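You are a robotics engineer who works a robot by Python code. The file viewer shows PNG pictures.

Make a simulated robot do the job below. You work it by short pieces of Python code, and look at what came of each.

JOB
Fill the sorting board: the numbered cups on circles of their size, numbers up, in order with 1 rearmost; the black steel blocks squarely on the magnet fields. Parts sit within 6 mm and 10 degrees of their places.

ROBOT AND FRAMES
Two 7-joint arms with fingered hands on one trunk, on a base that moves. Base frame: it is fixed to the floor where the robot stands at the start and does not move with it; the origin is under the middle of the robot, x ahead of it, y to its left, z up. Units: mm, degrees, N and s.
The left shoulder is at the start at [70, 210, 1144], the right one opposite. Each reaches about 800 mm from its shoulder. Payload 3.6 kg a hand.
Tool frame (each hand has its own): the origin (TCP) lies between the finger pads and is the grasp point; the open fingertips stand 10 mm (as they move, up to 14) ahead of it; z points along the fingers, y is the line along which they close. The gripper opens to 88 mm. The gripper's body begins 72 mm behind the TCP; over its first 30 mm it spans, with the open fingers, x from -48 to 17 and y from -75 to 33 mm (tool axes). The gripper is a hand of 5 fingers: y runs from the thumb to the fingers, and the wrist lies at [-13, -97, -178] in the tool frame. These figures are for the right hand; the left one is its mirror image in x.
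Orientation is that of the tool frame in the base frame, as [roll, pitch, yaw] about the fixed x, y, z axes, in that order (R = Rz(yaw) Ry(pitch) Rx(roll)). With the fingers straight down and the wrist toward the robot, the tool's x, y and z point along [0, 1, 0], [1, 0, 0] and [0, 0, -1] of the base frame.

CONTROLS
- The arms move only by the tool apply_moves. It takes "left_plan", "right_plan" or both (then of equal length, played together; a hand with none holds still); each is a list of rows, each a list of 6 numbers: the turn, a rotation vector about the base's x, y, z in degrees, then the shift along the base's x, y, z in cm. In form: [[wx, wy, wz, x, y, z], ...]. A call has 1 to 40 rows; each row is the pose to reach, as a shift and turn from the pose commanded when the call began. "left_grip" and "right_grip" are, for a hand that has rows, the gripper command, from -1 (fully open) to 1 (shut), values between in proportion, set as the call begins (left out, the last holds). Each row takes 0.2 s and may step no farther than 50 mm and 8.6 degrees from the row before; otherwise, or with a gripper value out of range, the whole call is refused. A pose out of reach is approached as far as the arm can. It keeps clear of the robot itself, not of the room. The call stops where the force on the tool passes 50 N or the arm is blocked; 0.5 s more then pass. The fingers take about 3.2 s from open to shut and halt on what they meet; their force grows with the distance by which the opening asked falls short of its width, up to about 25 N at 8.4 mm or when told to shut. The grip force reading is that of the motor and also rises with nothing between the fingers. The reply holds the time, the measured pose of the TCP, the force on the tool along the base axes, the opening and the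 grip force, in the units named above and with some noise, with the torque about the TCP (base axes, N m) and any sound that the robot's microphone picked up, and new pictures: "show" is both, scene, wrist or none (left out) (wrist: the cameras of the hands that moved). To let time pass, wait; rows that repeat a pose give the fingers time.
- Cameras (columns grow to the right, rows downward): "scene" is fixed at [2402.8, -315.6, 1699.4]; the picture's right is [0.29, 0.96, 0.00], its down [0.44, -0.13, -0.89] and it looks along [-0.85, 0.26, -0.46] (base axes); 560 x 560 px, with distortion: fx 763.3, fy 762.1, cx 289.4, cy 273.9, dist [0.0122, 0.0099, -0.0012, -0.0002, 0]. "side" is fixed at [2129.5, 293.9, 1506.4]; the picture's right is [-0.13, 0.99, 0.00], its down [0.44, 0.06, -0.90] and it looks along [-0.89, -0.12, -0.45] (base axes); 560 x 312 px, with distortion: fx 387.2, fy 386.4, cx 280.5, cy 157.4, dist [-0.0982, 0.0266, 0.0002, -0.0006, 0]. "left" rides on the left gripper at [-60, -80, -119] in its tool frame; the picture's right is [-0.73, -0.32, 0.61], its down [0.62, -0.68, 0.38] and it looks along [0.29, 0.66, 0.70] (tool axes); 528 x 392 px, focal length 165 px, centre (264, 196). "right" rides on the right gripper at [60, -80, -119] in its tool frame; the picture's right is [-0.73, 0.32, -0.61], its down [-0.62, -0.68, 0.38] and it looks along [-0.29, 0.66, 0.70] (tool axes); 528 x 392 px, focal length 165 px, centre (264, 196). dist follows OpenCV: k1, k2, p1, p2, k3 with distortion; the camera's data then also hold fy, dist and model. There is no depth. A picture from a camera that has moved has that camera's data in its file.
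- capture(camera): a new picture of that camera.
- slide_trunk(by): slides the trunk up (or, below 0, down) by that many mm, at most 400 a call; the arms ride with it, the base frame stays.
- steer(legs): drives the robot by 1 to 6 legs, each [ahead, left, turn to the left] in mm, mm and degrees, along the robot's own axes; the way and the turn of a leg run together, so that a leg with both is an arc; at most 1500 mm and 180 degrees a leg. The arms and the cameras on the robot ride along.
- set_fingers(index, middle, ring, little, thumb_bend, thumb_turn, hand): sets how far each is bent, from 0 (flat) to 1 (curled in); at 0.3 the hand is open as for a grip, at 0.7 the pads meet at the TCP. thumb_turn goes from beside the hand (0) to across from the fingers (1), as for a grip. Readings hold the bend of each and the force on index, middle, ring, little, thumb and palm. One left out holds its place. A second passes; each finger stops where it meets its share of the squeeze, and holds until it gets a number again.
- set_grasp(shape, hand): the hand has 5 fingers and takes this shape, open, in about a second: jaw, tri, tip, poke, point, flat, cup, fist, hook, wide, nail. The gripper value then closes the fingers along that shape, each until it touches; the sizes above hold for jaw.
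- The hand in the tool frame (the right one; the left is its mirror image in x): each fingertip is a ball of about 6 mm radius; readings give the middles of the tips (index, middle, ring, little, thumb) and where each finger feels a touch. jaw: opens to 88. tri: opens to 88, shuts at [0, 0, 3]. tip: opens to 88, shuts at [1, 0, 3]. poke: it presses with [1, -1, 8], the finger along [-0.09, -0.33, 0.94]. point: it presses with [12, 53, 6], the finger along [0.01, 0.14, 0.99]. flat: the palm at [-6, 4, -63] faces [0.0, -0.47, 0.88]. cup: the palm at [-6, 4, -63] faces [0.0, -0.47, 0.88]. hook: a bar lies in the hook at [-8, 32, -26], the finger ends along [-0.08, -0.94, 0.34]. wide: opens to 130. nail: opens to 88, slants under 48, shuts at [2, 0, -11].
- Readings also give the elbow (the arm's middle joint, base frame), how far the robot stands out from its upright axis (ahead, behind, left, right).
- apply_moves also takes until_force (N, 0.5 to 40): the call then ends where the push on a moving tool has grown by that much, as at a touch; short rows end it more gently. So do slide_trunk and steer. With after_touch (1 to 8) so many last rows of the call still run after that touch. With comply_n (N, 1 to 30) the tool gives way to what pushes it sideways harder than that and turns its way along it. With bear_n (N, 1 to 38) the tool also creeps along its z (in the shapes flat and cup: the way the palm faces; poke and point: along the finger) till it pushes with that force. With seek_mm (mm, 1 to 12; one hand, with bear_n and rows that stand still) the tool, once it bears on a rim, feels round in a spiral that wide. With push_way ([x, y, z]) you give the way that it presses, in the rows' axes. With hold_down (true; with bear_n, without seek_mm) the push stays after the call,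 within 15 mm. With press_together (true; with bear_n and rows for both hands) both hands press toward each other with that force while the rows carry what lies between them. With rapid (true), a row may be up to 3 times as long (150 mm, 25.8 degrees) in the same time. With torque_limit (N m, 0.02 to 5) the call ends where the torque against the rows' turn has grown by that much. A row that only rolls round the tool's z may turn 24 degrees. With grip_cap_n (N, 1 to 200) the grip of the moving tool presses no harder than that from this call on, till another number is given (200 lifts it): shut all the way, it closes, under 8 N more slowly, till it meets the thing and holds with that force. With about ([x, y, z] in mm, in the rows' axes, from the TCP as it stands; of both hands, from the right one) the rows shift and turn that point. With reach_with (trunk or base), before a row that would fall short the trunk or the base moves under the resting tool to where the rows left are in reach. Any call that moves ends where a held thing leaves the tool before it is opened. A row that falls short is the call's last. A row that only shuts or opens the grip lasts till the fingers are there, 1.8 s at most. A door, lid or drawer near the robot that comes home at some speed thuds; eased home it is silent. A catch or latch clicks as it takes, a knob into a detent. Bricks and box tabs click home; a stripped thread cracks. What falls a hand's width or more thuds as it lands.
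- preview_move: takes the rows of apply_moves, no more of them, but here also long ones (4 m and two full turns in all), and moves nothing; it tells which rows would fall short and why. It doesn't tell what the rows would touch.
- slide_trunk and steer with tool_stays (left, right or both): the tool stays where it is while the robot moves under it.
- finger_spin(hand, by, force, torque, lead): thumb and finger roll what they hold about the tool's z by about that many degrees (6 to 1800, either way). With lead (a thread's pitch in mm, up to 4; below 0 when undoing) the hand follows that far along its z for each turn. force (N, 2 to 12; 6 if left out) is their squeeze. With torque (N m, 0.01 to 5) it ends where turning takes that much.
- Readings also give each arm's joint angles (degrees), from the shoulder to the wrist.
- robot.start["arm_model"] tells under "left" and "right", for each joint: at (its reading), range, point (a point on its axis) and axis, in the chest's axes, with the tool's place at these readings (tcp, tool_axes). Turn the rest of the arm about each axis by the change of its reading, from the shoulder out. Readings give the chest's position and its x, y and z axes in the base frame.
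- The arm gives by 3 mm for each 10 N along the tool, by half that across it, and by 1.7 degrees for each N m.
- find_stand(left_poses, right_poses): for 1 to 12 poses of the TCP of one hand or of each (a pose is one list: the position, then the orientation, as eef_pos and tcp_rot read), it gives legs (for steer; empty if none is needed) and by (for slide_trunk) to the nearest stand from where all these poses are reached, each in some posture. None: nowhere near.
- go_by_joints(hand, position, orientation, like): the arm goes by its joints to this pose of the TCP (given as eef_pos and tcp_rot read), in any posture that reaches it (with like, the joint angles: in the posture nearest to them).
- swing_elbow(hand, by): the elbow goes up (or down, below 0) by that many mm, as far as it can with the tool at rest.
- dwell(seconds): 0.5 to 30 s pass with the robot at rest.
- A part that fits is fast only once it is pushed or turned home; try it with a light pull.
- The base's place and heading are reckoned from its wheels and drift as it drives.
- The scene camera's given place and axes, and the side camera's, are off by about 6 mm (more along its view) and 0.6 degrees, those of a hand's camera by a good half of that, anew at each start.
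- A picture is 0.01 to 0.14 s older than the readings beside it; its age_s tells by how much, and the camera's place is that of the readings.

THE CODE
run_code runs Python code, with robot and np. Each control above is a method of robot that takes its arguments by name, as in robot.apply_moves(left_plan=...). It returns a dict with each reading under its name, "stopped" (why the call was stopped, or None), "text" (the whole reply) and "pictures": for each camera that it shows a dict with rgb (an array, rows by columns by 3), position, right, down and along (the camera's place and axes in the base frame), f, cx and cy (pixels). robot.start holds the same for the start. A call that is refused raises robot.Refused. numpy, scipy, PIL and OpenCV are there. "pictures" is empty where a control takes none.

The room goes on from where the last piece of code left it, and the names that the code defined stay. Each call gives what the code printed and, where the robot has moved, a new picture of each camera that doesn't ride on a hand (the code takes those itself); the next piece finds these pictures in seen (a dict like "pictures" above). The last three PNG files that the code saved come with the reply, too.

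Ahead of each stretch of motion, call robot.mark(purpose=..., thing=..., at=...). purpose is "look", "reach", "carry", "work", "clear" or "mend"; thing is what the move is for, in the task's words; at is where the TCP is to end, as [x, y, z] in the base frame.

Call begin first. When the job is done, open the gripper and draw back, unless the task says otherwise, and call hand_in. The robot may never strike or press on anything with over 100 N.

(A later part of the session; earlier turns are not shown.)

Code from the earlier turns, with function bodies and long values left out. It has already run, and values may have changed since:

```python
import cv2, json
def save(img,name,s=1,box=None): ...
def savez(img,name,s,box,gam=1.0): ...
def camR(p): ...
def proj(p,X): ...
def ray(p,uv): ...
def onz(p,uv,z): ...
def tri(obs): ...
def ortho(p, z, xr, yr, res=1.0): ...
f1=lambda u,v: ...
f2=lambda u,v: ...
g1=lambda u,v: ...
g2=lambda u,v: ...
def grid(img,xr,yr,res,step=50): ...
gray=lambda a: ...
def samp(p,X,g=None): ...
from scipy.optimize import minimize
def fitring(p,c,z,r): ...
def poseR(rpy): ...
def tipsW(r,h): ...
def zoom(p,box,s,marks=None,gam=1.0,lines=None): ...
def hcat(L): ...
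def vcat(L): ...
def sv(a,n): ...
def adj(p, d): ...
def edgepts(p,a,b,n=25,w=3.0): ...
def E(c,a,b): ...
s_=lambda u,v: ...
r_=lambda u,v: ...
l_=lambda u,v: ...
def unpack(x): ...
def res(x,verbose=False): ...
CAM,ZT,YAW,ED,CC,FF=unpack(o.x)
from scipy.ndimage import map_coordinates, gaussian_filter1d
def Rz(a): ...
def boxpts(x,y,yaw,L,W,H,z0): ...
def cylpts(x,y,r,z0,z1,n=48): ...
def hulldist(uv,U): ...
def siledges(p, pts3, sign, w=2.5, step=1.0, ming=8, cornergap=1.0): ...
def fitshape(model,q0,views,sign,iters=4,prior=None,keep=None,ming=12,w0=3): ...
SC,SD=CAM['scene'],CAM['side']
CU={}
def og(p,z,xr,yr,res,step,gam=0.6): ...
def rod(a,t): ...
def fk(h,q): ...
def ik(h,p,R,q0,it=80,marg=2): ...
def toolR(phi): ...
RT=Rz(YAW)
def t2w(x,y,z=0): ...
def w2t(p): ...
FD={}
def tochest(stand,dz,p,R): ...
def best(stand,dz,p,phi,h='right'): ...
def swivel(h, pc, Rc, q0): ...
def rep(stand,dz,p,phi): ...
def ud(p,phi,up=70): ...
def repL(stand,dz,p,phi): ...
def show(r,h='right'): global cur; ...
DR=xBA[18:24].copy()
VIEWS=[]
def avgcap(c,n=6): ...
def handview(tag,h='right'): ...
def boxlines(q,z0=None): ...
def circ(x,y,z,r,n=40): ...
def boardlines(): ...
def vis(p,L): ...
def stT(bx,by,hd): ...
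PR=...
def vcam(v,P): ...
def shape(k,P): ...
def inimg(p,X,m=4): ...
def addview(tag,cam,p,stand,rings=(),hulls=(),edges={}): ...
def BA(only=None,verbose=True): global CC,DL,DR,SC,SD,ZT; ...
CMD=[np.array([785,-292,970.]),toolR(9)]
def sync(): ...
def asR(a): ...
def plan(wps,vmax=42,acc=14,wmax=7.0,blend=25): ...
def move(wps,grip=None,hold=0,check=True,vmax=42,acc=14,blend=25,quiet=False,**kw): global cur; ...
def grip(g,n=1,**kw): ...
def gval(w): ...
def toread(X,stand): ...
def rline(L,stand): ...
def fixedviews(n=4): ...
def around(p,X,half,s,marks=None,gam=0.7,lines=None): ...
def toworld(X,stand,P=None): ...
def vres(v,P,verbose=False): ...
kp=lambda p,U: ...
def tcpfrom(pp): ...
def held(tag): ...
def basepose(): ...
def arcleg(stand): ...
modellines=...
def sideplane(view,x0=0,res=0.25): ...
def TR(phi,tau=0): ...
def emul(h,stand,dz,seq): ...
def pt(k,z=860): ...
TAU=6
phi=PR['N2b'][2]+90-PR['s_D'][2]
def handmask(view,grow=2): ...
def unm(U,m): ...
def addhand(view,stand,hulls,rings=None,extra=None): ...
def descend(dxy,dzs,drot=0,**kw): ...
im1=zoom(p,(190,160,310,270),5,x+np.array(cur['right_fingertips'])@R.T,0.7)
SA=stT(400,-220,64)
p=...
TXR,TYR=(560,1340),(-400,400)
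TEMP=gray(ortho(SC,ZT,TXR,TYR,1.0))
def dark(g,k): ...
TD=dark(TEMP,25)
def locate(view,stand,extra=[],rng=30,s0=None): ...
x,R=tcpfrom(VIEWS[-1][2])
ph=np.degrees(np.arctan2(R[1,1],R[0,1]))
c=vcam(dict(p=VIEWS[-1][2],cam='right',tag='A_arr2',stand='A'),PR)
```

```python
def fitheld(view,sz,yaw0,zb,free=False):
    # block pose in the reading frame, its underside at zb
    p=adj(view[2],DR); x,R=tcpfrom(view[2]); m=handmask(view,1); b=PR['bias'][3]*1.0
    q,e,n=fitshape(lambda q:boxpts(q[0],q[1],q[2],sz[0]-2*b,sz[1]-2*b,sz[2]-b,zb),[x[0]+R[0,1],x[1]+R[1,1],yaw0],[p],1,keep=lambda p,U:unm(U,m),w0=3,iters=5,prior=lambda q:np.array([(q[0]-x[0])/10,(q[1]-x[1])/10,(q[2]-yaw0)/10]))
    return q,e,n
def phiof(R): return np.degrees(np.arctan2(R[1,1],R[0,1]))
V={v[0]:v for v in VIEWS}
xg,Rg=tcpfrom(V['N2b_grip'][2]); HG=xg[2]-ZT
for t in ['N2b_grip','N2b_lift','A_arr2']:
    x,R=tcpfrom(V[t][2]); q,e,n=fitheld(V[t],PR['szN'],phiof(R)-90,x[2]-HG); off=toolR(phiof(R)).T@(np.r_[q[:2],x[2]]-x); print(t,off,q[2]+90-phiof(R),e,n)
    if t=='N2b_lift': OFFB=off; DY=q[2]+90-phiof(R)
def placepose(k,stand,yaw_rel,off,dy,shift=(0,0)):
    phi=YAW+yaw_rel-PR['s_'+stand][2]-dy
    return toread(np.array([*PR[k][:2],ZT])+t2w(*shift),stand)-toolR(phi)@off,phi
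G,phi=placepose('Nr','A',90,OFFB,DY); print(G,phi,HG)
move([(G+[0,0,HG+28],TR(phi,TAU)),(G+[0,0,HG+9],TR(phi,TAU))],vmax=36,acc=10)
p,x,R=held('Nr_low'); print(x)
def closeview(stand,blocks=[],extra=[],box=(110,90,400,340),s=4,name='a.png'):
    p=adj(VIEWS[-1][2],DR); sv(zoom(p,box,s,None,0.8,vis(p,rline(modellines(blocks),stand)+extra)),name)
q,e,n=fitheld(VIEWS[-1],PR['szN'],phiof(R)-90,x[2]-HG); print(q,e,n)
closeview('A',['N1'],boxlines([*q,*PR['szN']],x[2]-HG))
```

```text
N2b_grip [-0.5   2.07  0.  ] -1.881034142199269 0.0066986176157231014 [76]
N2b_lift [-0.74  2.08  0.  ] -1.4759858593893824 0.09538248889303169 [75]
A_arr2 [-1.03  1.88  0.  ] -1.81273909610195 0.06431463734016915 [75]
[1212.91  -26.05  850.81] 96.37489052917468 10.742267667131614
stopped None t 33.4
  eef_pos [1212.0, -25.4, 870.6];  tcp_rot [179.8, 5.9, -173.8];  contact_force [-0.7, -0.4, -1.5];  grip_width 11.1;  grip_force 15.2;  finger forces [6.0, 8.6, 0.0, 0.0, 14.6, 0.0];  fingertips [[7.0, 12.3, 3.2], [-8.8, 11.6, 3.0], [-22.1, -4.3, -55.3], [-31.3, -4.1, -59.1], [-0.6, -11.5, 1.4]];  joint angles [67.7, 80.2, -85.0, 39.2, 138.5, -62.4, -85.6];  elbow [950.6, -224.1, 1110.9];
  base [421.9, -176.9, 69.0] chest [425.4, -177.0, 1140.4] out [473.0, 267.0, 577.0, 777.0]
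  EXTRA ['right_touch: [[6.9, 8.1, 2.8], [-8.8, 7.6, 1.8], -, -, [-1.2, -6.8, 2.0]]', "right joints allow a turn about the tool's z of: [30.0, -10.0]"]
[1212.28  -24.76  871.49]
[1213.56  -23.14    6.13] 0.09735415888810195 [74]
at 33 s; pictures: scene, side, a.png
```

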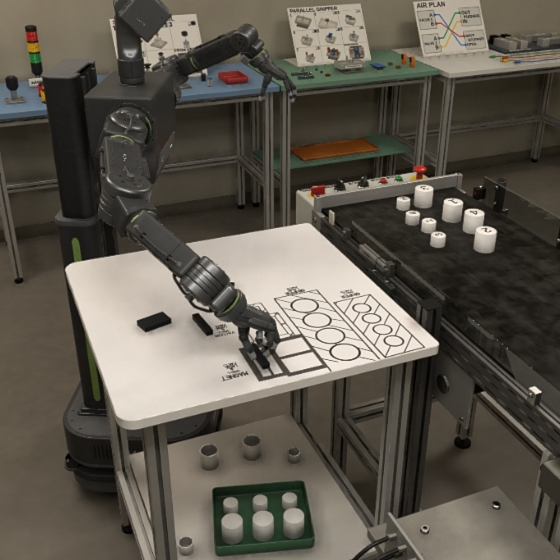

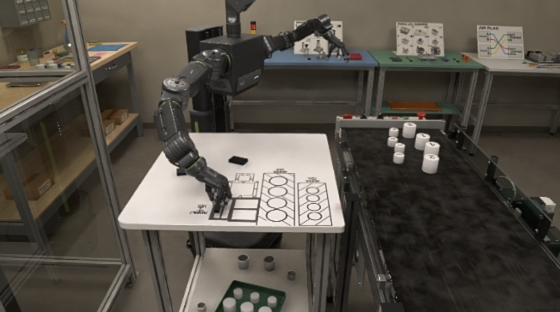

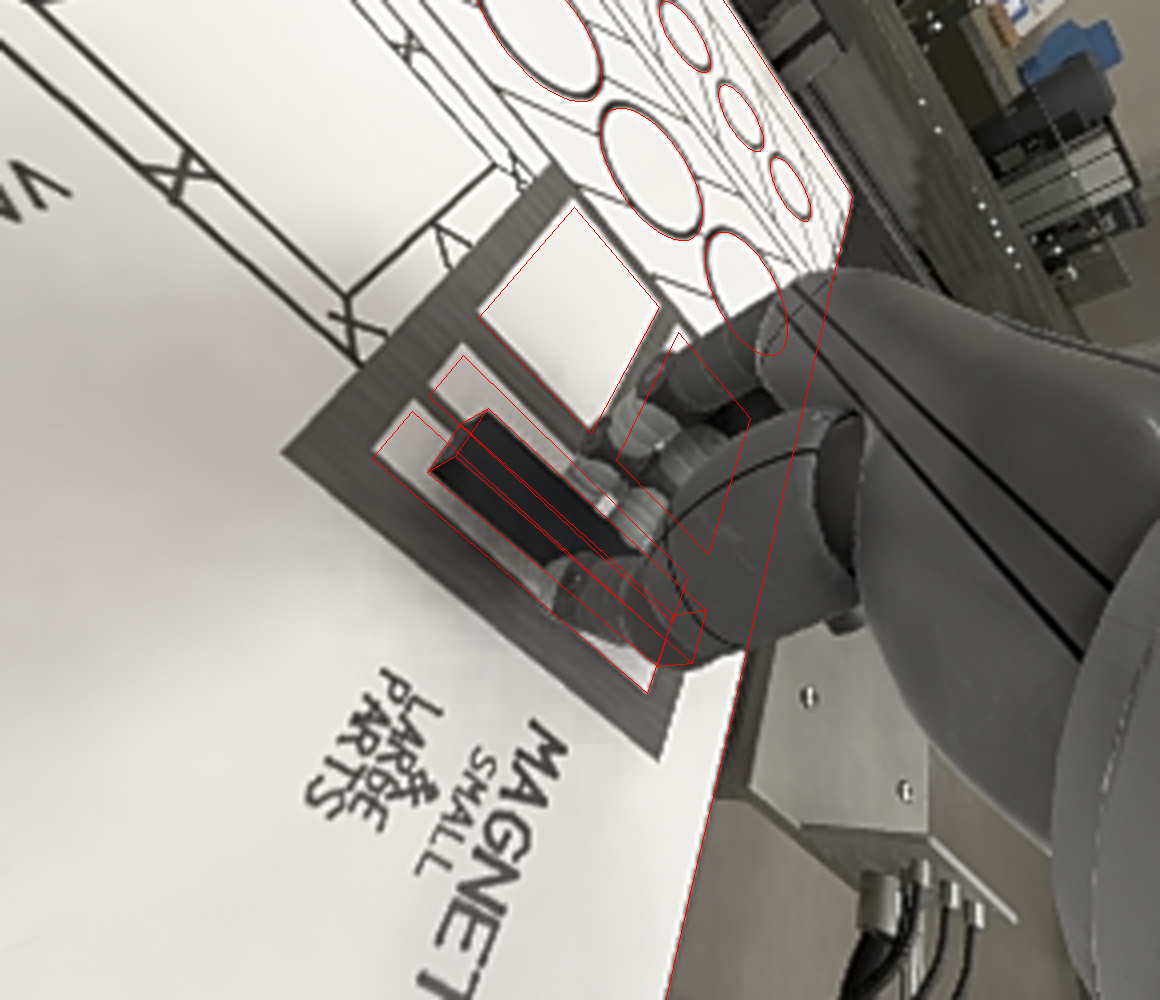

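```python
SSIG=np.array([8,8,1.0])
def shape(k,P):
    z,yw=P['tab'][:2]
    if k in FD: q=P[k]; return boxpts(q[0],q[1],yw+q[4]+(90 if k[0]=='W' else 0),q[2],q[3],0,z)[:4],-1
    return boxpts(*P[k],*P['sz'+k[0]],z),1
for k in FD: PR[k]=np.r_[PR[k][:4],-1.2 if k[0]=='N' else 0]
def modellines(blocks):
    global ED,YAW,RT
    YAW=PR['tab'][1]; RT=Rz(YAW); ED=dict(zip(['near','far','left','right'],PR['tab'][2:]))
    for k in FD: FD[k]=np.array([PR[k][0],PR[k][1],YAW+PR[k][4]+(90 if k[0]=='W' else 0),PR[k][2],PR[k][3]])
    return boardlines()+sum([boxlines([*PR[k],*PR['sz'+k[0]]]) for k in blocks],[])
hb=toworld(boxpts(*q,*PR['szN'],x[2]-HG),'A'); qh=q
for k in('Nl','Nr'): PR[k][2:4]+=[2,1]
for it in range(2):
    v=addhand(VIEWS[-1],'A',['Wn','Nl','Nr','N1','W1'],extra=[hb])
    c=vcam(v,PR); v['edges']['far']=edgepts(c,t2w(ED['far'],-150,ZT),t2w(ED['far'],-290,ZT),w=2)
    BA(only=['s_A','v_Nr_low','Nl','Nr','Wn'] if it==0 else None,verbose=it>0)
modellines([])
def orthoT(p,z,xr,yr,res):
    q=dict(p); q['position']=RT.T@p['position']
    for k in('right','down','along'): q[k]=RT.T@p[k]
    return ortho(q,z,xr,yr,res)
xr,yr=(1120,1290),(-180,0)
a=grid(orthoT(vcam(v,PR),ZT,xr,yr,0.25),xr,yr,0.25,10)
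b=grid(orthoT(SC,ZT,xr,yr,0.25),xr,yr,0.25,10); sv(hcat([a,b]),'a.png')
for k in FD: print(k,w2t(PR[k][:2]),PR[k][2:])
print('block',w2t(toworld([*qh[:2],ZT],'A')),qh[2]+PR['s_A'][2]-YAW)
```

```text
scene0 {'C1': 0.09, 'C2': 0.05, 'C3': 0.06, 'C4': 0.05, 'c1': 0.1, 'c2': 0.12, 'c3': 0.04, 'c4': 0.07, 'Wf': 0.08, 'Wn': 0.12, 'Nl': 0.07, 'Nr': 0.07, 'W1': 0.09, 'W2': 0.08, 'N1': 0.07, 'N2': 0.08, 'N2b': 0.15, 'near': -0.22, 'left': -0.25, 'right': 0.87}
   tips [-0.13  0.25 -0.29 -1.31]
side0 {'C1': 0.02, 'C2': 0.01, 'C3': 0.06, 'C4': 0.08, 'c1': 0.12, 'c2': 0.09, 'c3': 0.07, 'c4': 0.06, 'Wf': 0.07, 'Wn': 0.21, 'W1': 0.08, 'W2': 0.08, 'N1': 0.05, 'N2': 0.19, 'N2b': 0.07, 'near': -0.01, 'left': 0.03, 'right': 0.12}
   tips [0.21 0.11 0.17 0.01]
left0 {'C1': 0.06, 'C2': 0.13, 'C3': 0.05, 'C4': 0.09, 'c1': 0.26, 'c2': 0.07, 'c3': 0.19, 'c4': 0.19, 'W1': 0.02, 'N1': 0.04, 'near': 0.0, 'left': 0.11}
right0 {'C1': 0.08, 'C2': 0.04, 'C3': 0.06, 'C4': 0.16, 'c1': 0.04, 'c2': 0.07, 'c3': 0.13, 'c4': 0.05, 'W1': 0.08, 'N1': 0.15, 'near': -0.03, 'left': 0.03}
N2hover {'C4': 0.13, 'W1': 0.09, 'W2': 0.07, 'N1': 0.07, 'N2': 0.07, 'Wn': 0.07, 'near': 0.18, 'right': 0.19, 'far': -0.09}
A0l {'C1': 0.07, 'C2': 0.1, 'C3': 0.14, 'C4': 0.16, 'c1': 0.13, 'c2': 0.01, 'c3': 0.21, 'c4': 0.09, 'W1': 0.07, 'N1': 0.06, 'near': 0.17, 'left': 0.24}
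N2low {'W1': 0.09, 'W2': 0.08, 'N1': 0.11, 'N2': 0.07}
   tips [ 0.07  0.72  0.25 -1.16]
N2down {'W1': 0.09, 'W2': 0.07, 'N1': 0.07, 'N2': 0.09}
drop {'C1': 0.09, 'C2': 0.07, 'C3': 0.02, 'C4': 0.03, 'W1': 0.12, 'N1': 0.09, 'Wn': 0.07, 'Wf': 0.13, 'N2b': 0.1, 'right': -0.43, 'far': -0.13}
drop_l {'C1': 0.11, 'C2': 0.01, 'C3': 0.07, 'C4': 0.08, 'c1': 0.05, 'c2': 0.04, 'c3': 0.05, 'c4': 0.04, 'near': 0.1, 'left': 0.03}
N2b_low {'C1': 0.11, 'N2b': 0.08, 'W1': 0.09, 'near': 0.17}
Nr_low {'C1': 0.02, 'C2': 0.1, 'C3': 0.05, 'c1': 0.02, 'c2': 0.07, 'c3': 0.08, 'c4': 0.05, 'Wn': 0.12, 'Nl': 0.05, 'Nr': 0.09, 'N1': 0.17, 'far': -0.98}
c_scene [-0.67  0.18 -0.19  3.32 -1.17  5.3 ] +- [0.05 0.08 0.05 2.98 1.56 2.66]
c_side [-0.19  0.18  0.16 -1.66  8.59  1.53] +- [0.07 0.09 0.06 2.58 1.71 2.39]
c_left [ 0.43 -0.28 -0.48 -0.54  1.46  3.82] +- [0.09 0.07 0.08 1.01 1.02 1.26]
c_right [-0.11  0.14 -0.31  3.01  1.32  1.17] +- [0.07 0.05 0.07 0.43 0.54 0.57]
bias [0.21 0.16 0.47 0.22] +- [0.04 0.04 0.04 0.04]
tab [ 850.88    5.97  632.79 1284.12  227.56 -420.34] +- [0.47 0.1  0.67 1.2  1.23 1.45]
szW [61.44 37.52 11.68] +- [0.23 0.18 0.15]
szN [77.48 14.71 11.71] +- [0.31 0.13 0.17]
C1 [1026.28  144.03] +- [0.83 0.83]
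C2 [1092.01  150.31] +- [0.88 0.92]
C3 [1157.91  156.84] +- [0.95 1.01]
C4 [1222.44  164.74] +- [1.04 1.11]
c1 [1072.47  260.33] +- [0.92 0.96]
c2 [1118.49  264.03] +- [0.96 1.02]
c3 [1165.94  269.15] +- [1.   1.09]
c4 [1212.64  274.  ] +- [1.05 1.16]
Wf [1231.76   71.73   67.18   46.16   -0.05] +- [1.04 1.09 0.49 0.52 0.64]
Wn [1174.33   66.57   67.58   46.39    0.28] +- [0.97 1.   0.34 0.44 0.35]
Nl [1207.31   14.58   95.74   16.58   -1.43] +- [1.09 1.02 0.91 0.25 0.27]
Nr [1209.27   -8.07   95.31   16.32   -1.12] +- [1.09 1.02 0.91 0.25 0.23]
W1 [908.37 -18.73  71.98] +- [0.73 0.65 0.24]
W2 [1011.57 -182.51  110.93] +- [0.93 0.79 0.52]
N1 [1049.5   -87.51   12.18] +- [0.9 0.8 0.2]
N2 [ 787.23 -294.66    8.53] +- [0.9  0.68 0.17]
s_A0 [-0.11  0.67  0.11] +- [0.66 0.89 0.07]
s_D [-0.92  0.52  0.46] +- [0.69 1.01 0.07]
N2b [ 879.94 -234.47  -17.85] +- [0.87 0.69 0.21]
s_A [-3.28  1.13  0.99] +- [1.13 1.64 0.09]
Wf [1232.53  -56.87    0.  ] [67.18 46.16 -0.05]
Wn [1174.88  -56.03    0.  ] [67.58 46.39  0.28]
Nl [1202.26 -111.17    0.  ] [95.74 16.58 -1.43]
Nr [1201.86 -133.91    0.  ] [95.31 16.32 -1.12]
block [1203.14 -133.97  850.88] 1.1410374780164423
at 33 s; pictures: a.png
```

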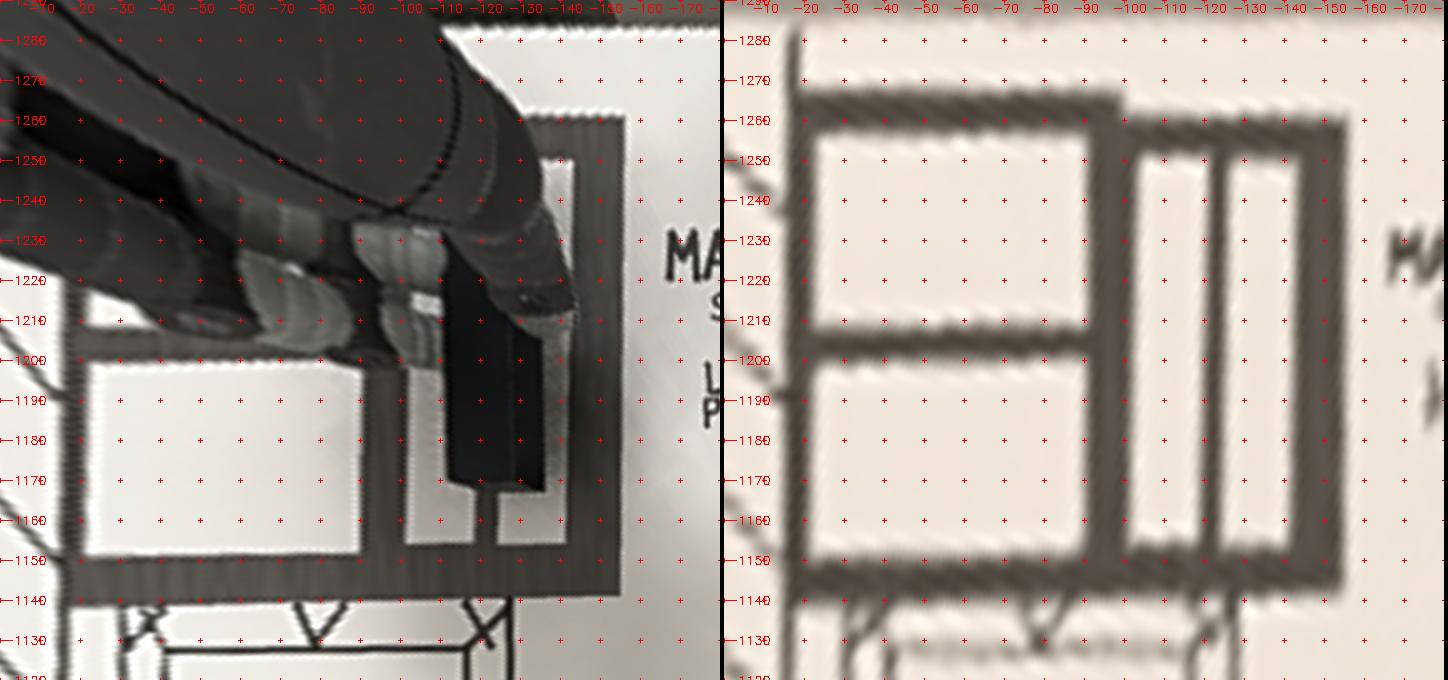

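```python
z0=x[2]
r=descend(t2w(-1.2,-0.7),z0-(ZT+HG)-np.array([7,4.5,2.5,1.2,0.2,-0.8,-1.8,-2.6]),drot=-1.8,until_force=2.5)
p,x,R=held('Nr_set'); print(x)
q,e,n=fitheld(VIEWS[-1],PR['szN'],phiof(R)-90,ZT); b=w2t(toworld([*q[:2],ZT],'A')); print('block',b,q[2]+PR['s_A'][2]-YAW,e,n)
if np.linalg.norm(b[:2]-w2t(PR['Nr'][:2])[:2])<2.5 and x[2]<ZT+HG+1.2:
    robot.mark(purpose='clear',thing='narrow black steel block',at=[float(v) for v in x+[0,0,30]])
    grip(gval(29),1)
    p,x,R=held('Nr_rel'); q,e,n=fitheld(VIEWS[-1],PR['szN'],phiof(R)-90,ZT); print('block',w2t(toworld([*q[:2],ZT],'A')),q[2]+PR['s_A'][2]-YAW,e,n)
closeview('A',['N1'],boxlines([*q,*PR['szN']]))
```

```text
stopped stopped in row 8 (right hand): the force on the tool changed by as much as was asked; the commanded pose now lies on the row's line, as far along as the tool got t 35.6
  eef_pos [1212.0, -26.4, 860.2];  tcp_rot [180.0, 5.9, -175.3];  contact_force [-0.7, 0.2, 0.5];  grip_width 11.2;  grip_force 14.6;  finger forces [6.4, 8.5, 0.1, 0.1, 14.6, 0.0];  fingertips [[7.3, 11.6, 3.3], [-8.8, 11.6, 3.0], [-22.1, -4.3, -55.3], [-31.3, -4.1, -59.1], [-0.6, -11.5, 1.4]];  joint angles [65.6, 80.2, -85.0, 39.6, 140.0, -60.2, -85.2];  elbow [947.6, -227.2, 1111.1];
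  base [421.9, -176.9, 69.0] chest [425.1, -176.9, 1140.4] out [472.0, 267.0, 577.0, 774.0]
  EXTRA ['right_touch: [[6.6, 7.7, 3.8], [-8.7, 7.9, 2.3], -, -, [-1.2, -7.0, 1.7]]', "right joints allow a turn about the tool's z of: [30.0, -10.0]", "stopped in row 8 (right hand): the force on the tool changed by as much as was asked; the commanded pose now lies on the row's line, as far along as the tool got"]
[1212.89  -27.06  860.26]
block [1203.25 -137.42  850.88] -1.213867357242406 0.06999137663585889 [61]
at 36 s; pictures: scene, side, a.png
```

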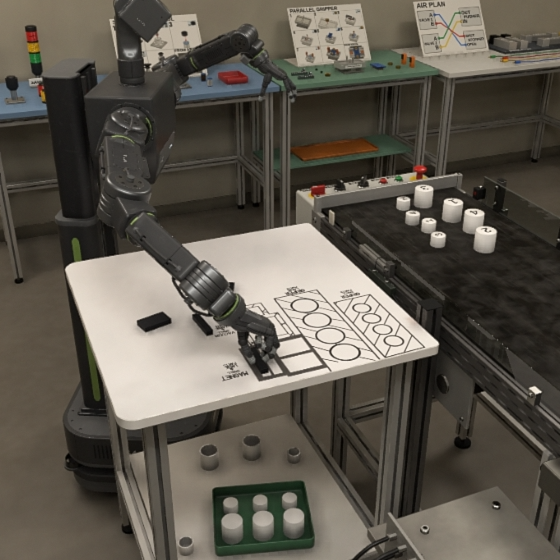

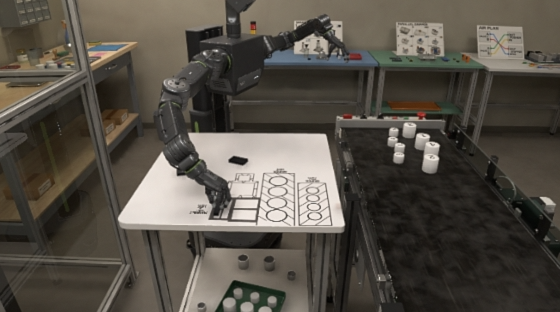

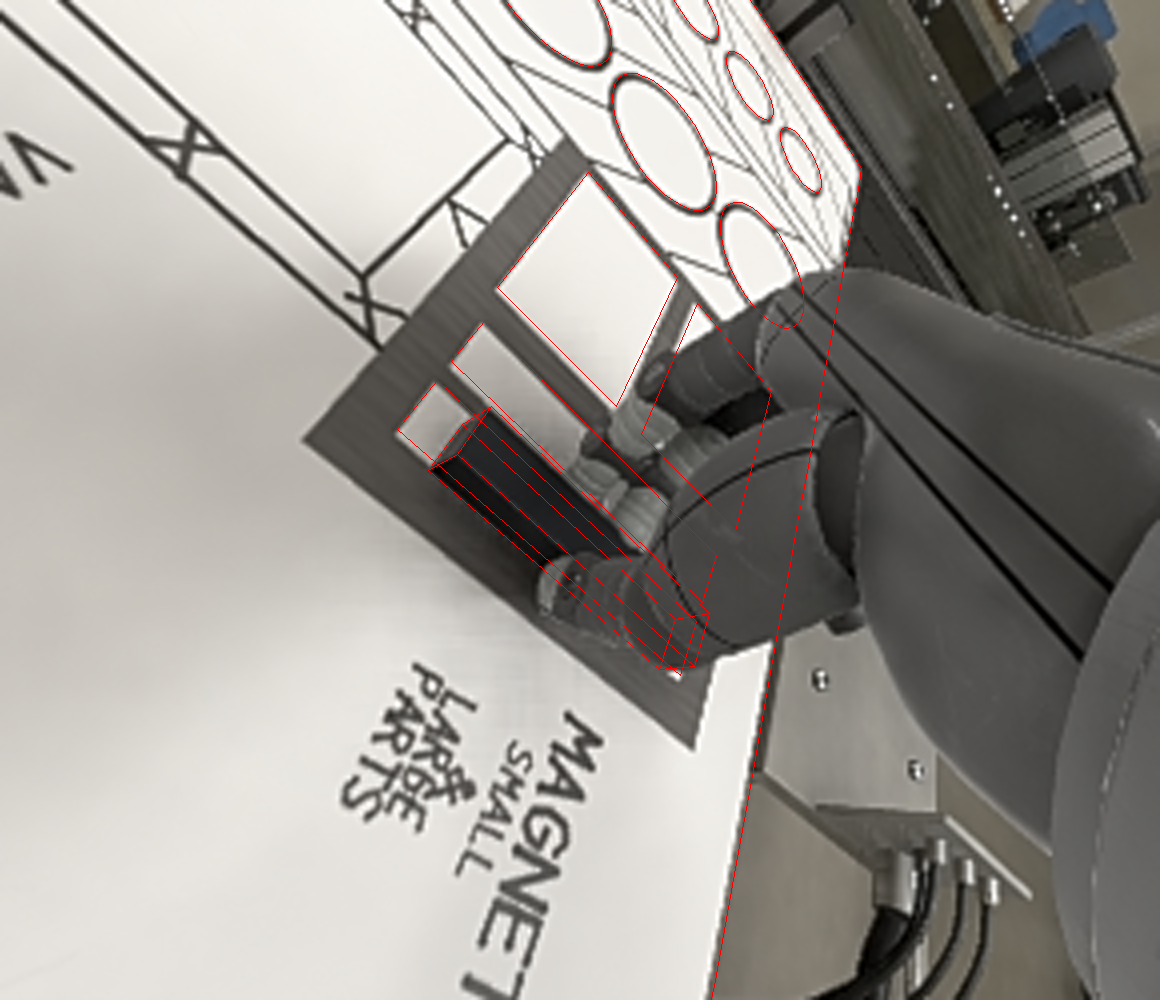

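```python
def nudge(d,n=2,drot=0,**kw):
    d=np.array(d,float); r=robot.apply_moves(right_plan=[[0,0,float(drot*(i+1)/n)]+[float(v) for v in d*(i+1)/n/10] for i in range(n)],**kw); show(r); CMD[0]=CMD[0]+d; CMD[1]=Rz(drot)@CMD[1]; return r
nudge(t2w(-1,2.2,0.2))
p,x,R=held('Nr_set2'); print(x)
q,e,n=fitheld(VIEWS[-1],PR['szN'],phiof(R)-90,ZT); b=w2t(toworld([*q[:2],ZT],'A')); print('block',b,q[2]+PR['s_A'][2]-YAW,e,n)
if np.linalg.norm(b[:2]-w2t(PR['Nr'][:2])[:2])<2.8:
    robot.mark(purpose='clear',thing='narrow black steel block',at=[float(v) for v in x+[0,0,30]])
    grip(gval(29),1)
    p,x,R=held('Nr_rel'); q,e,n=fitheld(VIEWS[-1],PR['szN'],phiof(R)-90,ZT); print('block',w2t(toworld([*q[:2],ZT],'A')),q[2]+PR['s_A'][2]-YAW,e,n)
closeview('A',['N1'],boxlines([*q,*PR['szN']]))
```

```text
stopped None t 36.8
  eef_pos [1209.7, -25.0, 860.6];  tcp_rot [180.0, 5.9, -175.3];  contact_force [-0.7, -0.4, -0.1];  grip_width 10.3;  grip_force 14.8;  finger forces [5.3, 7.9, 0.0, 0.0, 13.1, 0.0];  fingertips [[7.3, 11.6, 3.3], [-7.9, 11.3, 3.1], [-22.1, -4.3, -55.3], [-31.3, -4.1, -59.1], [-1.2, -11.2, 2.9]];  joint angles [65.7, 80.6, -85.0, 41.0, 139.6, -59.5, -84.4];  elbow [947.4, -231.6, 1110.3];
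  base [421.9, -176.9, 69.0] chest [425.4, -176.9, 1140.4] out [473.0, 267.0, 577.0, 772.0]
  EXTRA ['right_touch: [[7.0, 7.0, 3.4], [-7.8, 7.9, 2.7], -, -, [-0.9, -6.9, 3.4]]', "right joints allow a turn about the tool's z of: [30.0, -10.0]"]
[1211.88  -24.66  860.99]
block [1202.44 -134.55  850.88] 0.10249953286542812 0.1142564935293251 [71]
stopped None t 38.5
  eef_pos [1209.5, -25.2, 860.7];  tcp_rot [180.0, 5.9, -175.3];  contact_force [-0.3, -0.7, 0.5];  grip_width 29.5;  grip_force 0.0;  finger forces [0.0, 0.0, 0.1, 0.1, 0.0, 0.0];  fingertips [[6.4, 21.2, 3.5], [-8.4, 20.1, 2.9], [-20.9, -6.0, -46.9], [-31.1, -5.9, -54.6], [0.2, -21.7, 2.0]];  joint angles [65.7, 80.7, -85.0, 41.1, 139.6, -59.5, -84.4];  elbow [947.4, -231.6, 1110.3];
  base [421.9, -176.9, 69.0] chest [425.2, -177.0, 1140.4] out [478.0, 267.0, 577.0, 772.0]
  EXTRA ['left_mean force: [-0.23, -0.09, -0.15]', 'right_mean force: [-0.04, -0.27, -0.04]', "right joints allow a turn about the tool's z of: [30.0, -10.0]"]
block [1202.11 -135.07  850.88] 2.2043921015874774 0.10446612609132444 [107]
at 38 s; pictures: scene, side, a.png
```

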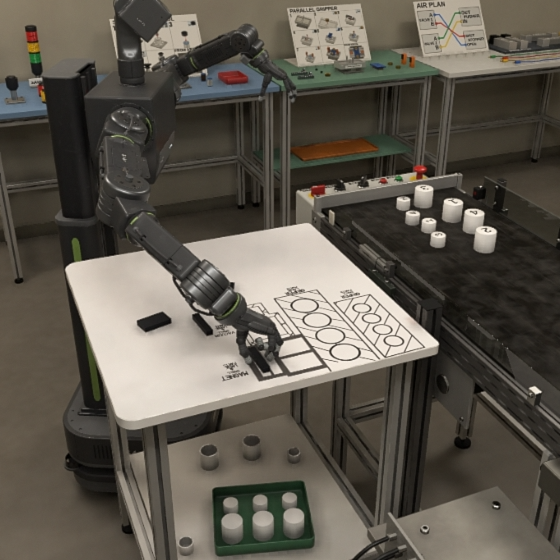

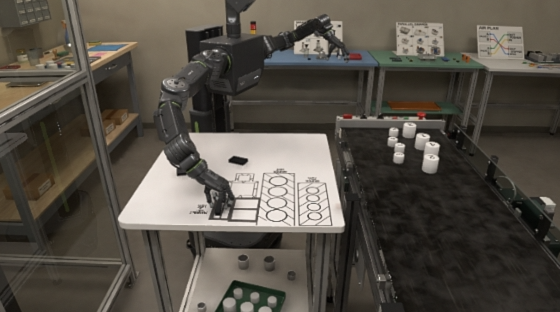

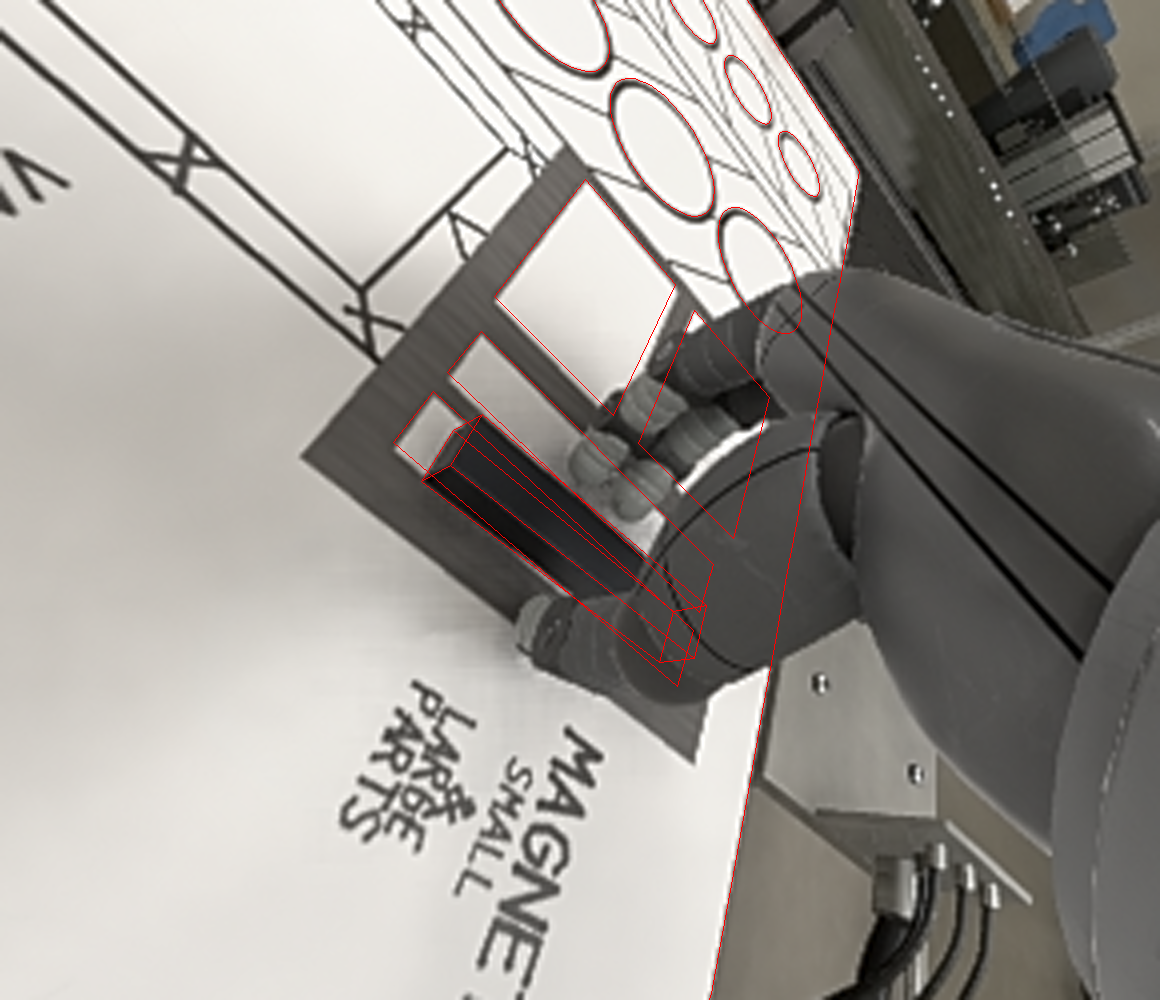

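```python
def descend(dxy,dzs,drot=0,**kw):
    f=lambda i:min(1,(i+1)/2)
    rows=[[0,0,float(drot*f(i)),float(dxy[0]/10*f(i)),float(dxy[1]/10*f(i)),float(-z/10)] for i,z in enumerate(dzs)]
    r=robot.apply_moves(right_plan=rows,**kw); show(r)
    CMD[0]=CMD[0]+[dxy[0],dxy[1],-dzs[-1]]; CMD[1]=Rz(drot)@CMD[1]
    if r['stopped']:
        if "row's line" in r['stopped'] and 'row 1 ' not in r['stopped'] and 'row 2 ' not in r['stopped']: CMD[0][2]=r['right_eef_pos'][2]
        else: sync()
    return r
def fl(v): return [float(a) for a in v]
G=toread([*PR['N1'][:2],ZT],'A'); phi=PR['N1'][2]+90-PR['s_A'][2]
robot.mark(purpose='reach',thing='second narrow black steel block',at=fl(G+[0,0,10]))
move([(CMD[0]+[0,0,32],CMD[1]),(G+[0,0,42],TR(phi,TAU)),(G+[0,0,28],TR(phi,TAU))],blend=14,vmax=36,acc=10)
p,x,R=held('N1_low'); print(x,G)
def fitblock(view,q0,sz,zb=None):
    p=adj(view[2],DR); m=handmask(view,1); b=PR['bias'][3]
    return fitshape(lambda q:boxpts(q[0],q[1],q[2],sz[0]-2*b,sz[1]-2*b,sz[2]-b,ZT if zb is None else zb),q0,[p],1,keep=lambda p,U:unm(U,m),w0=3,iters=5,prior=lambda q:(q-np.array(q0))/10)
q,e,n=fitblock(VIEWS[-1],[G[0],G[1],phi-90],PR['szN']); print(q,e,n)
closeview('A',['N1','W1'])
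```

```text
stopped None t 41.7
  eef_pos [1051.3, -100.5, 878.9];  tcp_rot [179.9, 6.0, -169.1];  contact_force [0.0, 0.0, 0.5];  grip_width 29.5;  grip_force 0.1;  finger forces [0.0, 0.0, 0.0, 0.0, 0.0, 0.1];  fingertips [[6.4, 21.2, 3.5], [-8.4, 20.1, 2.9], [-20.9, -6.0, -46.9], [-30.8, -5.9, -53.2], [0.2, -21.7, 2.0]];  joint angles [65.8, 115.7, -93.2, 100.1, 135.0, -40.5, -76.3];  elbow [876.6, -384.1, 1183.2];
  base [421.9, -176.9, 69.0] chest [424.2, -176.9, 1140.3] out [449.0, 267.0, 578.0, 664.0]
  EXTRA ["right joints allow a turn about the tool's z of: [80.0, -50.0]"]
[1052.6   -99.47  878.41] [1051.15  -99.87  850.88]
[1051.38 -100.24   11.01] 0.0966473439995017 [115]
at 42 s; pictures: scene, side, a.png
```

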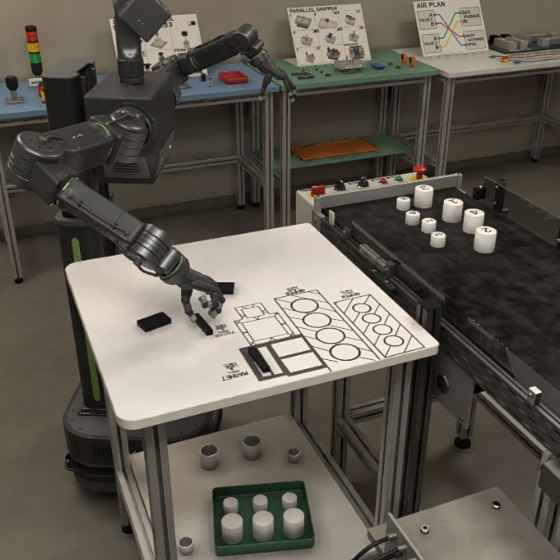

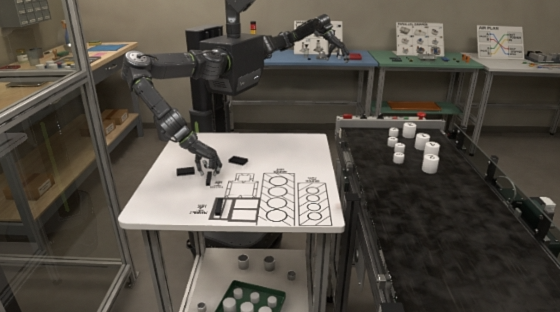

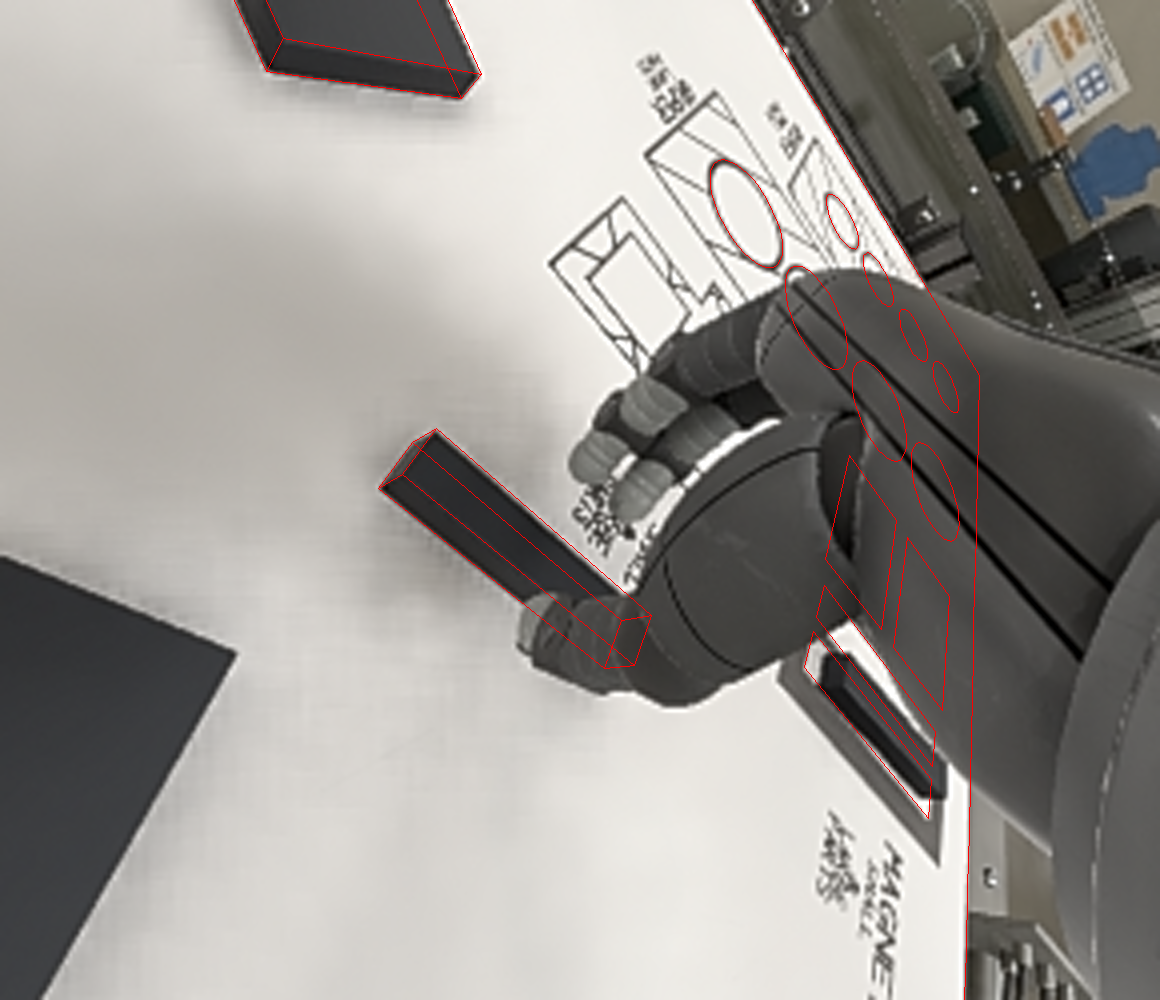

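```python
move([(np.r_[q[0]+0.2,q[1]-0.3,860.6],TR(phi,TAU))],vmax=6,acc=2.5,until_force=4,check=False)
grip(1,1,grip_cap_n=15)
p,x,R=held('N1_grip'); HG=x[2]-ZT; print(x)
q,e,n=fitheld(VIEWS[-1],PR['szN'],phiof(R)-90,ZT); OFFB=toolR(phiof(R)).T@(np.r_[q[:2],x[2]]-x); DY=q[2]+90-phiof(R); print(OFFB,DY,e,n)
closeview('A',[],boxlines([*q,*PR['szN']]),box=(170,140,370,310),s=5)
s1,s2=fixedviews()
sv(hcat([around(s1,x,30,10,toworld(tipsW(cur,'right'),'A')),around(s2,x,20,15,toworld(tipsW(cur,'right'),'A'))]),'b.png')
```

```text
stopped None t 43.4
  eef_pos [1053.3, -100.7, 861.2];  tcp_rot [179.9, 6.0, -169.1];  contact_force [0.2, -0.4, 0.5];  grip_width 29.5;  grip_force 0.1;  finger forces [0.2, 0.0, 0.0, 0.0, 0.0, 0.1];  fingertips [[6.4, 21.2, 3.5], [-8.4, 20.1, 2.9], [-20.9, -6.0, -46.9], [-30.8, -5.9, -53.2], [0.2, -21.7, 2.0]];  joint angles [66.8, 114.3, -96.6, 99.1, 136.1, -38.6, -78.6];  elbow [883.2, -380.7, 1175.2];
  base [421.9, -176.9, 69.0] chest [424.1, -177.0, 1140.3] out [449.0, 267.0, 578.0, 664.0]
  EXTRA ["right joints allow a turn about the tool's z of: [70.0, -60.0]"]
stopped None t 45.2
  eef_pos [1053.4, -100.7, 861.1];  tcp_rot [179.9, 6.0, -169.1];  contact_force [-0.1, -0.9, 0.1];  grip_width 11.3;  grip_force 14.9;  finger forces [6.0, 7.0, 0.1, 0.0, 13.0, 0.0];  fingertips [[6.1, 11.4, 3.0], [-8.3, 9.9, 3.4], [-20.9, -5.8, -51.0], [-30.0, -5.4, -55.7], [-0.4, -11.9, 2.1]];  joint angles [66.8, 114.3, -96.7, 99.1, 136.0, -38.5, -78.6];  elbow [883.2, -380.7, 1175.2];
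  base [421.9, -176.9, 69.0] chest [424.1, -176.9, 1140.3] out [449.0, 267.0, 578.0, 664.0]
  EXTRA ['left_mean force: [-0.01, 0.0, -0.03]', 'right_mean force: [-0.17, 0.07, 0.26]', 'right_touch: [[6.4, 7.2, 3.4], [-8.4, 7.3, 3.1], -, -, [-0.2, -7.7, 2.4]]', "right joints allow a turn about the tool's z of: [70.0, -60.0]"]
[1053.06  -99.67  859.77]
[ 1.51 -0.65 -0.  ] -2.2320563771167627 0.11031836981549414 [81]
at 45 s; pictures: scene, side, a.png, b.png
```

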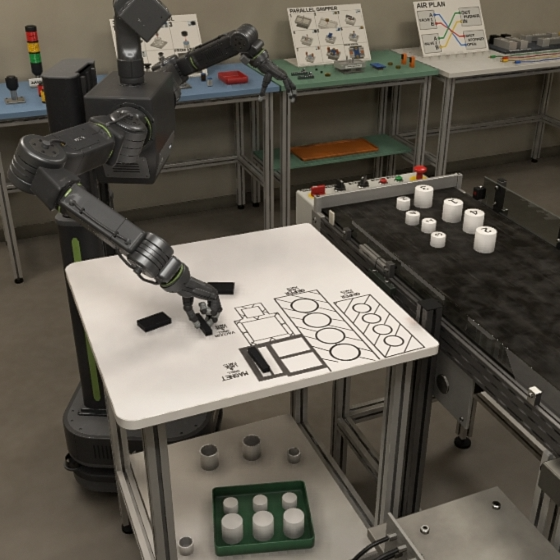

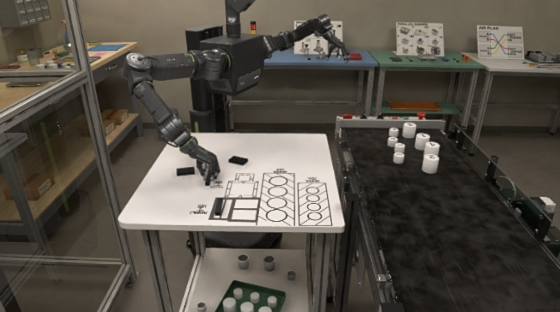

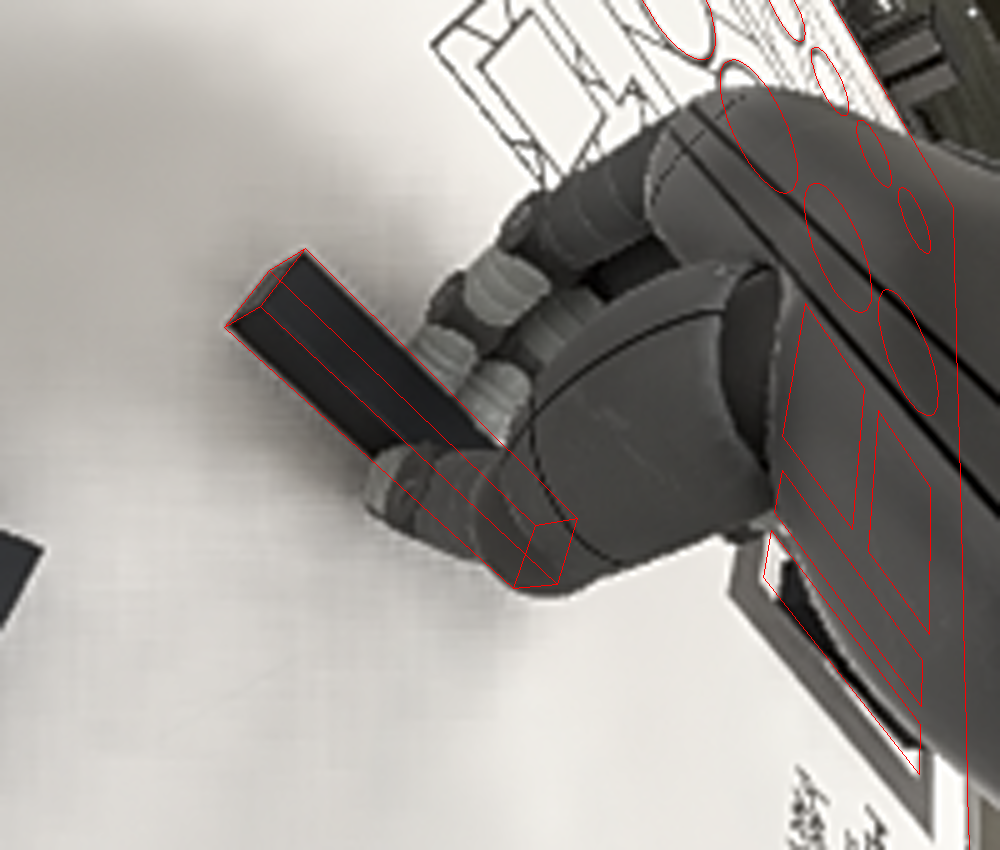

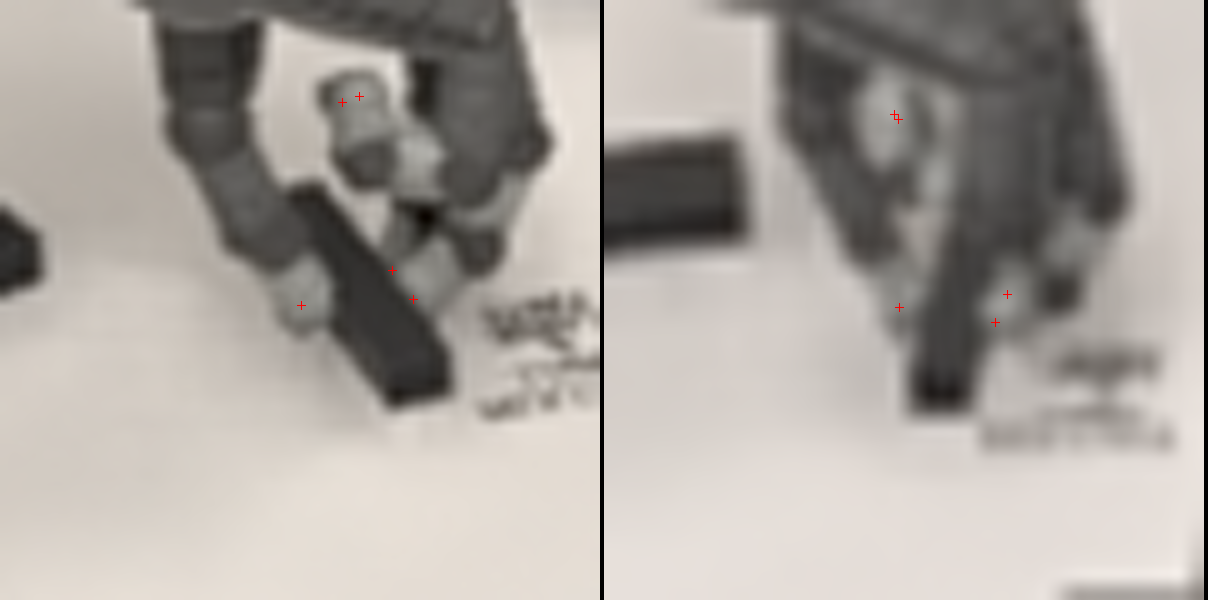

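```python
G,phi=placepose('Nl','A',90-1.5,OFFB,DY,shift=(0,9.5)); HG=9.6
robot.mark(purpose='carry',thing='second narrow black steel block',at=fl(G+[0,0,HG]))
move([(CMD[0]+[0,0,26],CMD[1]),(G+[0,0,HG+28],TR(phi,TAU)),(G+[0,0,HG+15],TR(phi,TAU))],vmax=32,acc=9,blend=13)
p,x,R=held('Nl_low'); print(x,G)
q,e,n=fitheld(VIEWS[-1],PR['szN'],phiof(R)-90,x[2]-HG); b=w2t(toworld([*q[:2],ZT],'A')); print('block',b,q[2]+PR['s_A'][2]-YAW,e,n)
print('thumb',w2t(toworld(x+R@cur['right_fingertips'][4],'A')))
closeview('A',[],boxlines([*q,*PR['szN']],x[2]-HG),box=(170,140,370,310),s=5)
```

```text
stopped None t 48.0
  eef_pos [1212.7, 8.8, 875.0];  tcp_rot [-179.9, 6.0, -174.5];  contact_force [0.1, 0.5, -0.9];  grip_width 10.5;  grip_force 14.8;  finger forces [5.8, 7.7, 0.1, 0.0, 13.5, 0.0];  fingertips [[8.0, 10.7, 3.5], [-8.3, 9.9, 3.4], [-20.4, -3.8, -54.2], [-30.3, -4.4, -59.6], [-0.4, -11.9, 2.1]];  joint angles [68.0, 75.8, -79.9, 36.9, 131.6, -62.5, -80.8];  elbow [952.5, -202.5, 1107.9];
  base [421.9, -176.9, 69.0] chest [423.5, -176.8, 1141.2] out [503.0, 267.0, 577.0, 763.0]
  EXTRA ['right_touch: [[7.2, 6.7, 2.3], [-7.6, 6.9, 2.4], -, -, [-0.2, -7.5, 2.0]]', "right joints allow a turn about the tool's z of: [30.0, 0.0]"]
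[1212.42    8.24  875.86] [1211.32    9.74  850.88]
block [1202.78 -105.54  850.88] -2.4756053091187127 0.4002369113265196 [73]
thumb [1205.43 -114.5   873.83]
at 48 s; pictures: scene, side, a.png
```

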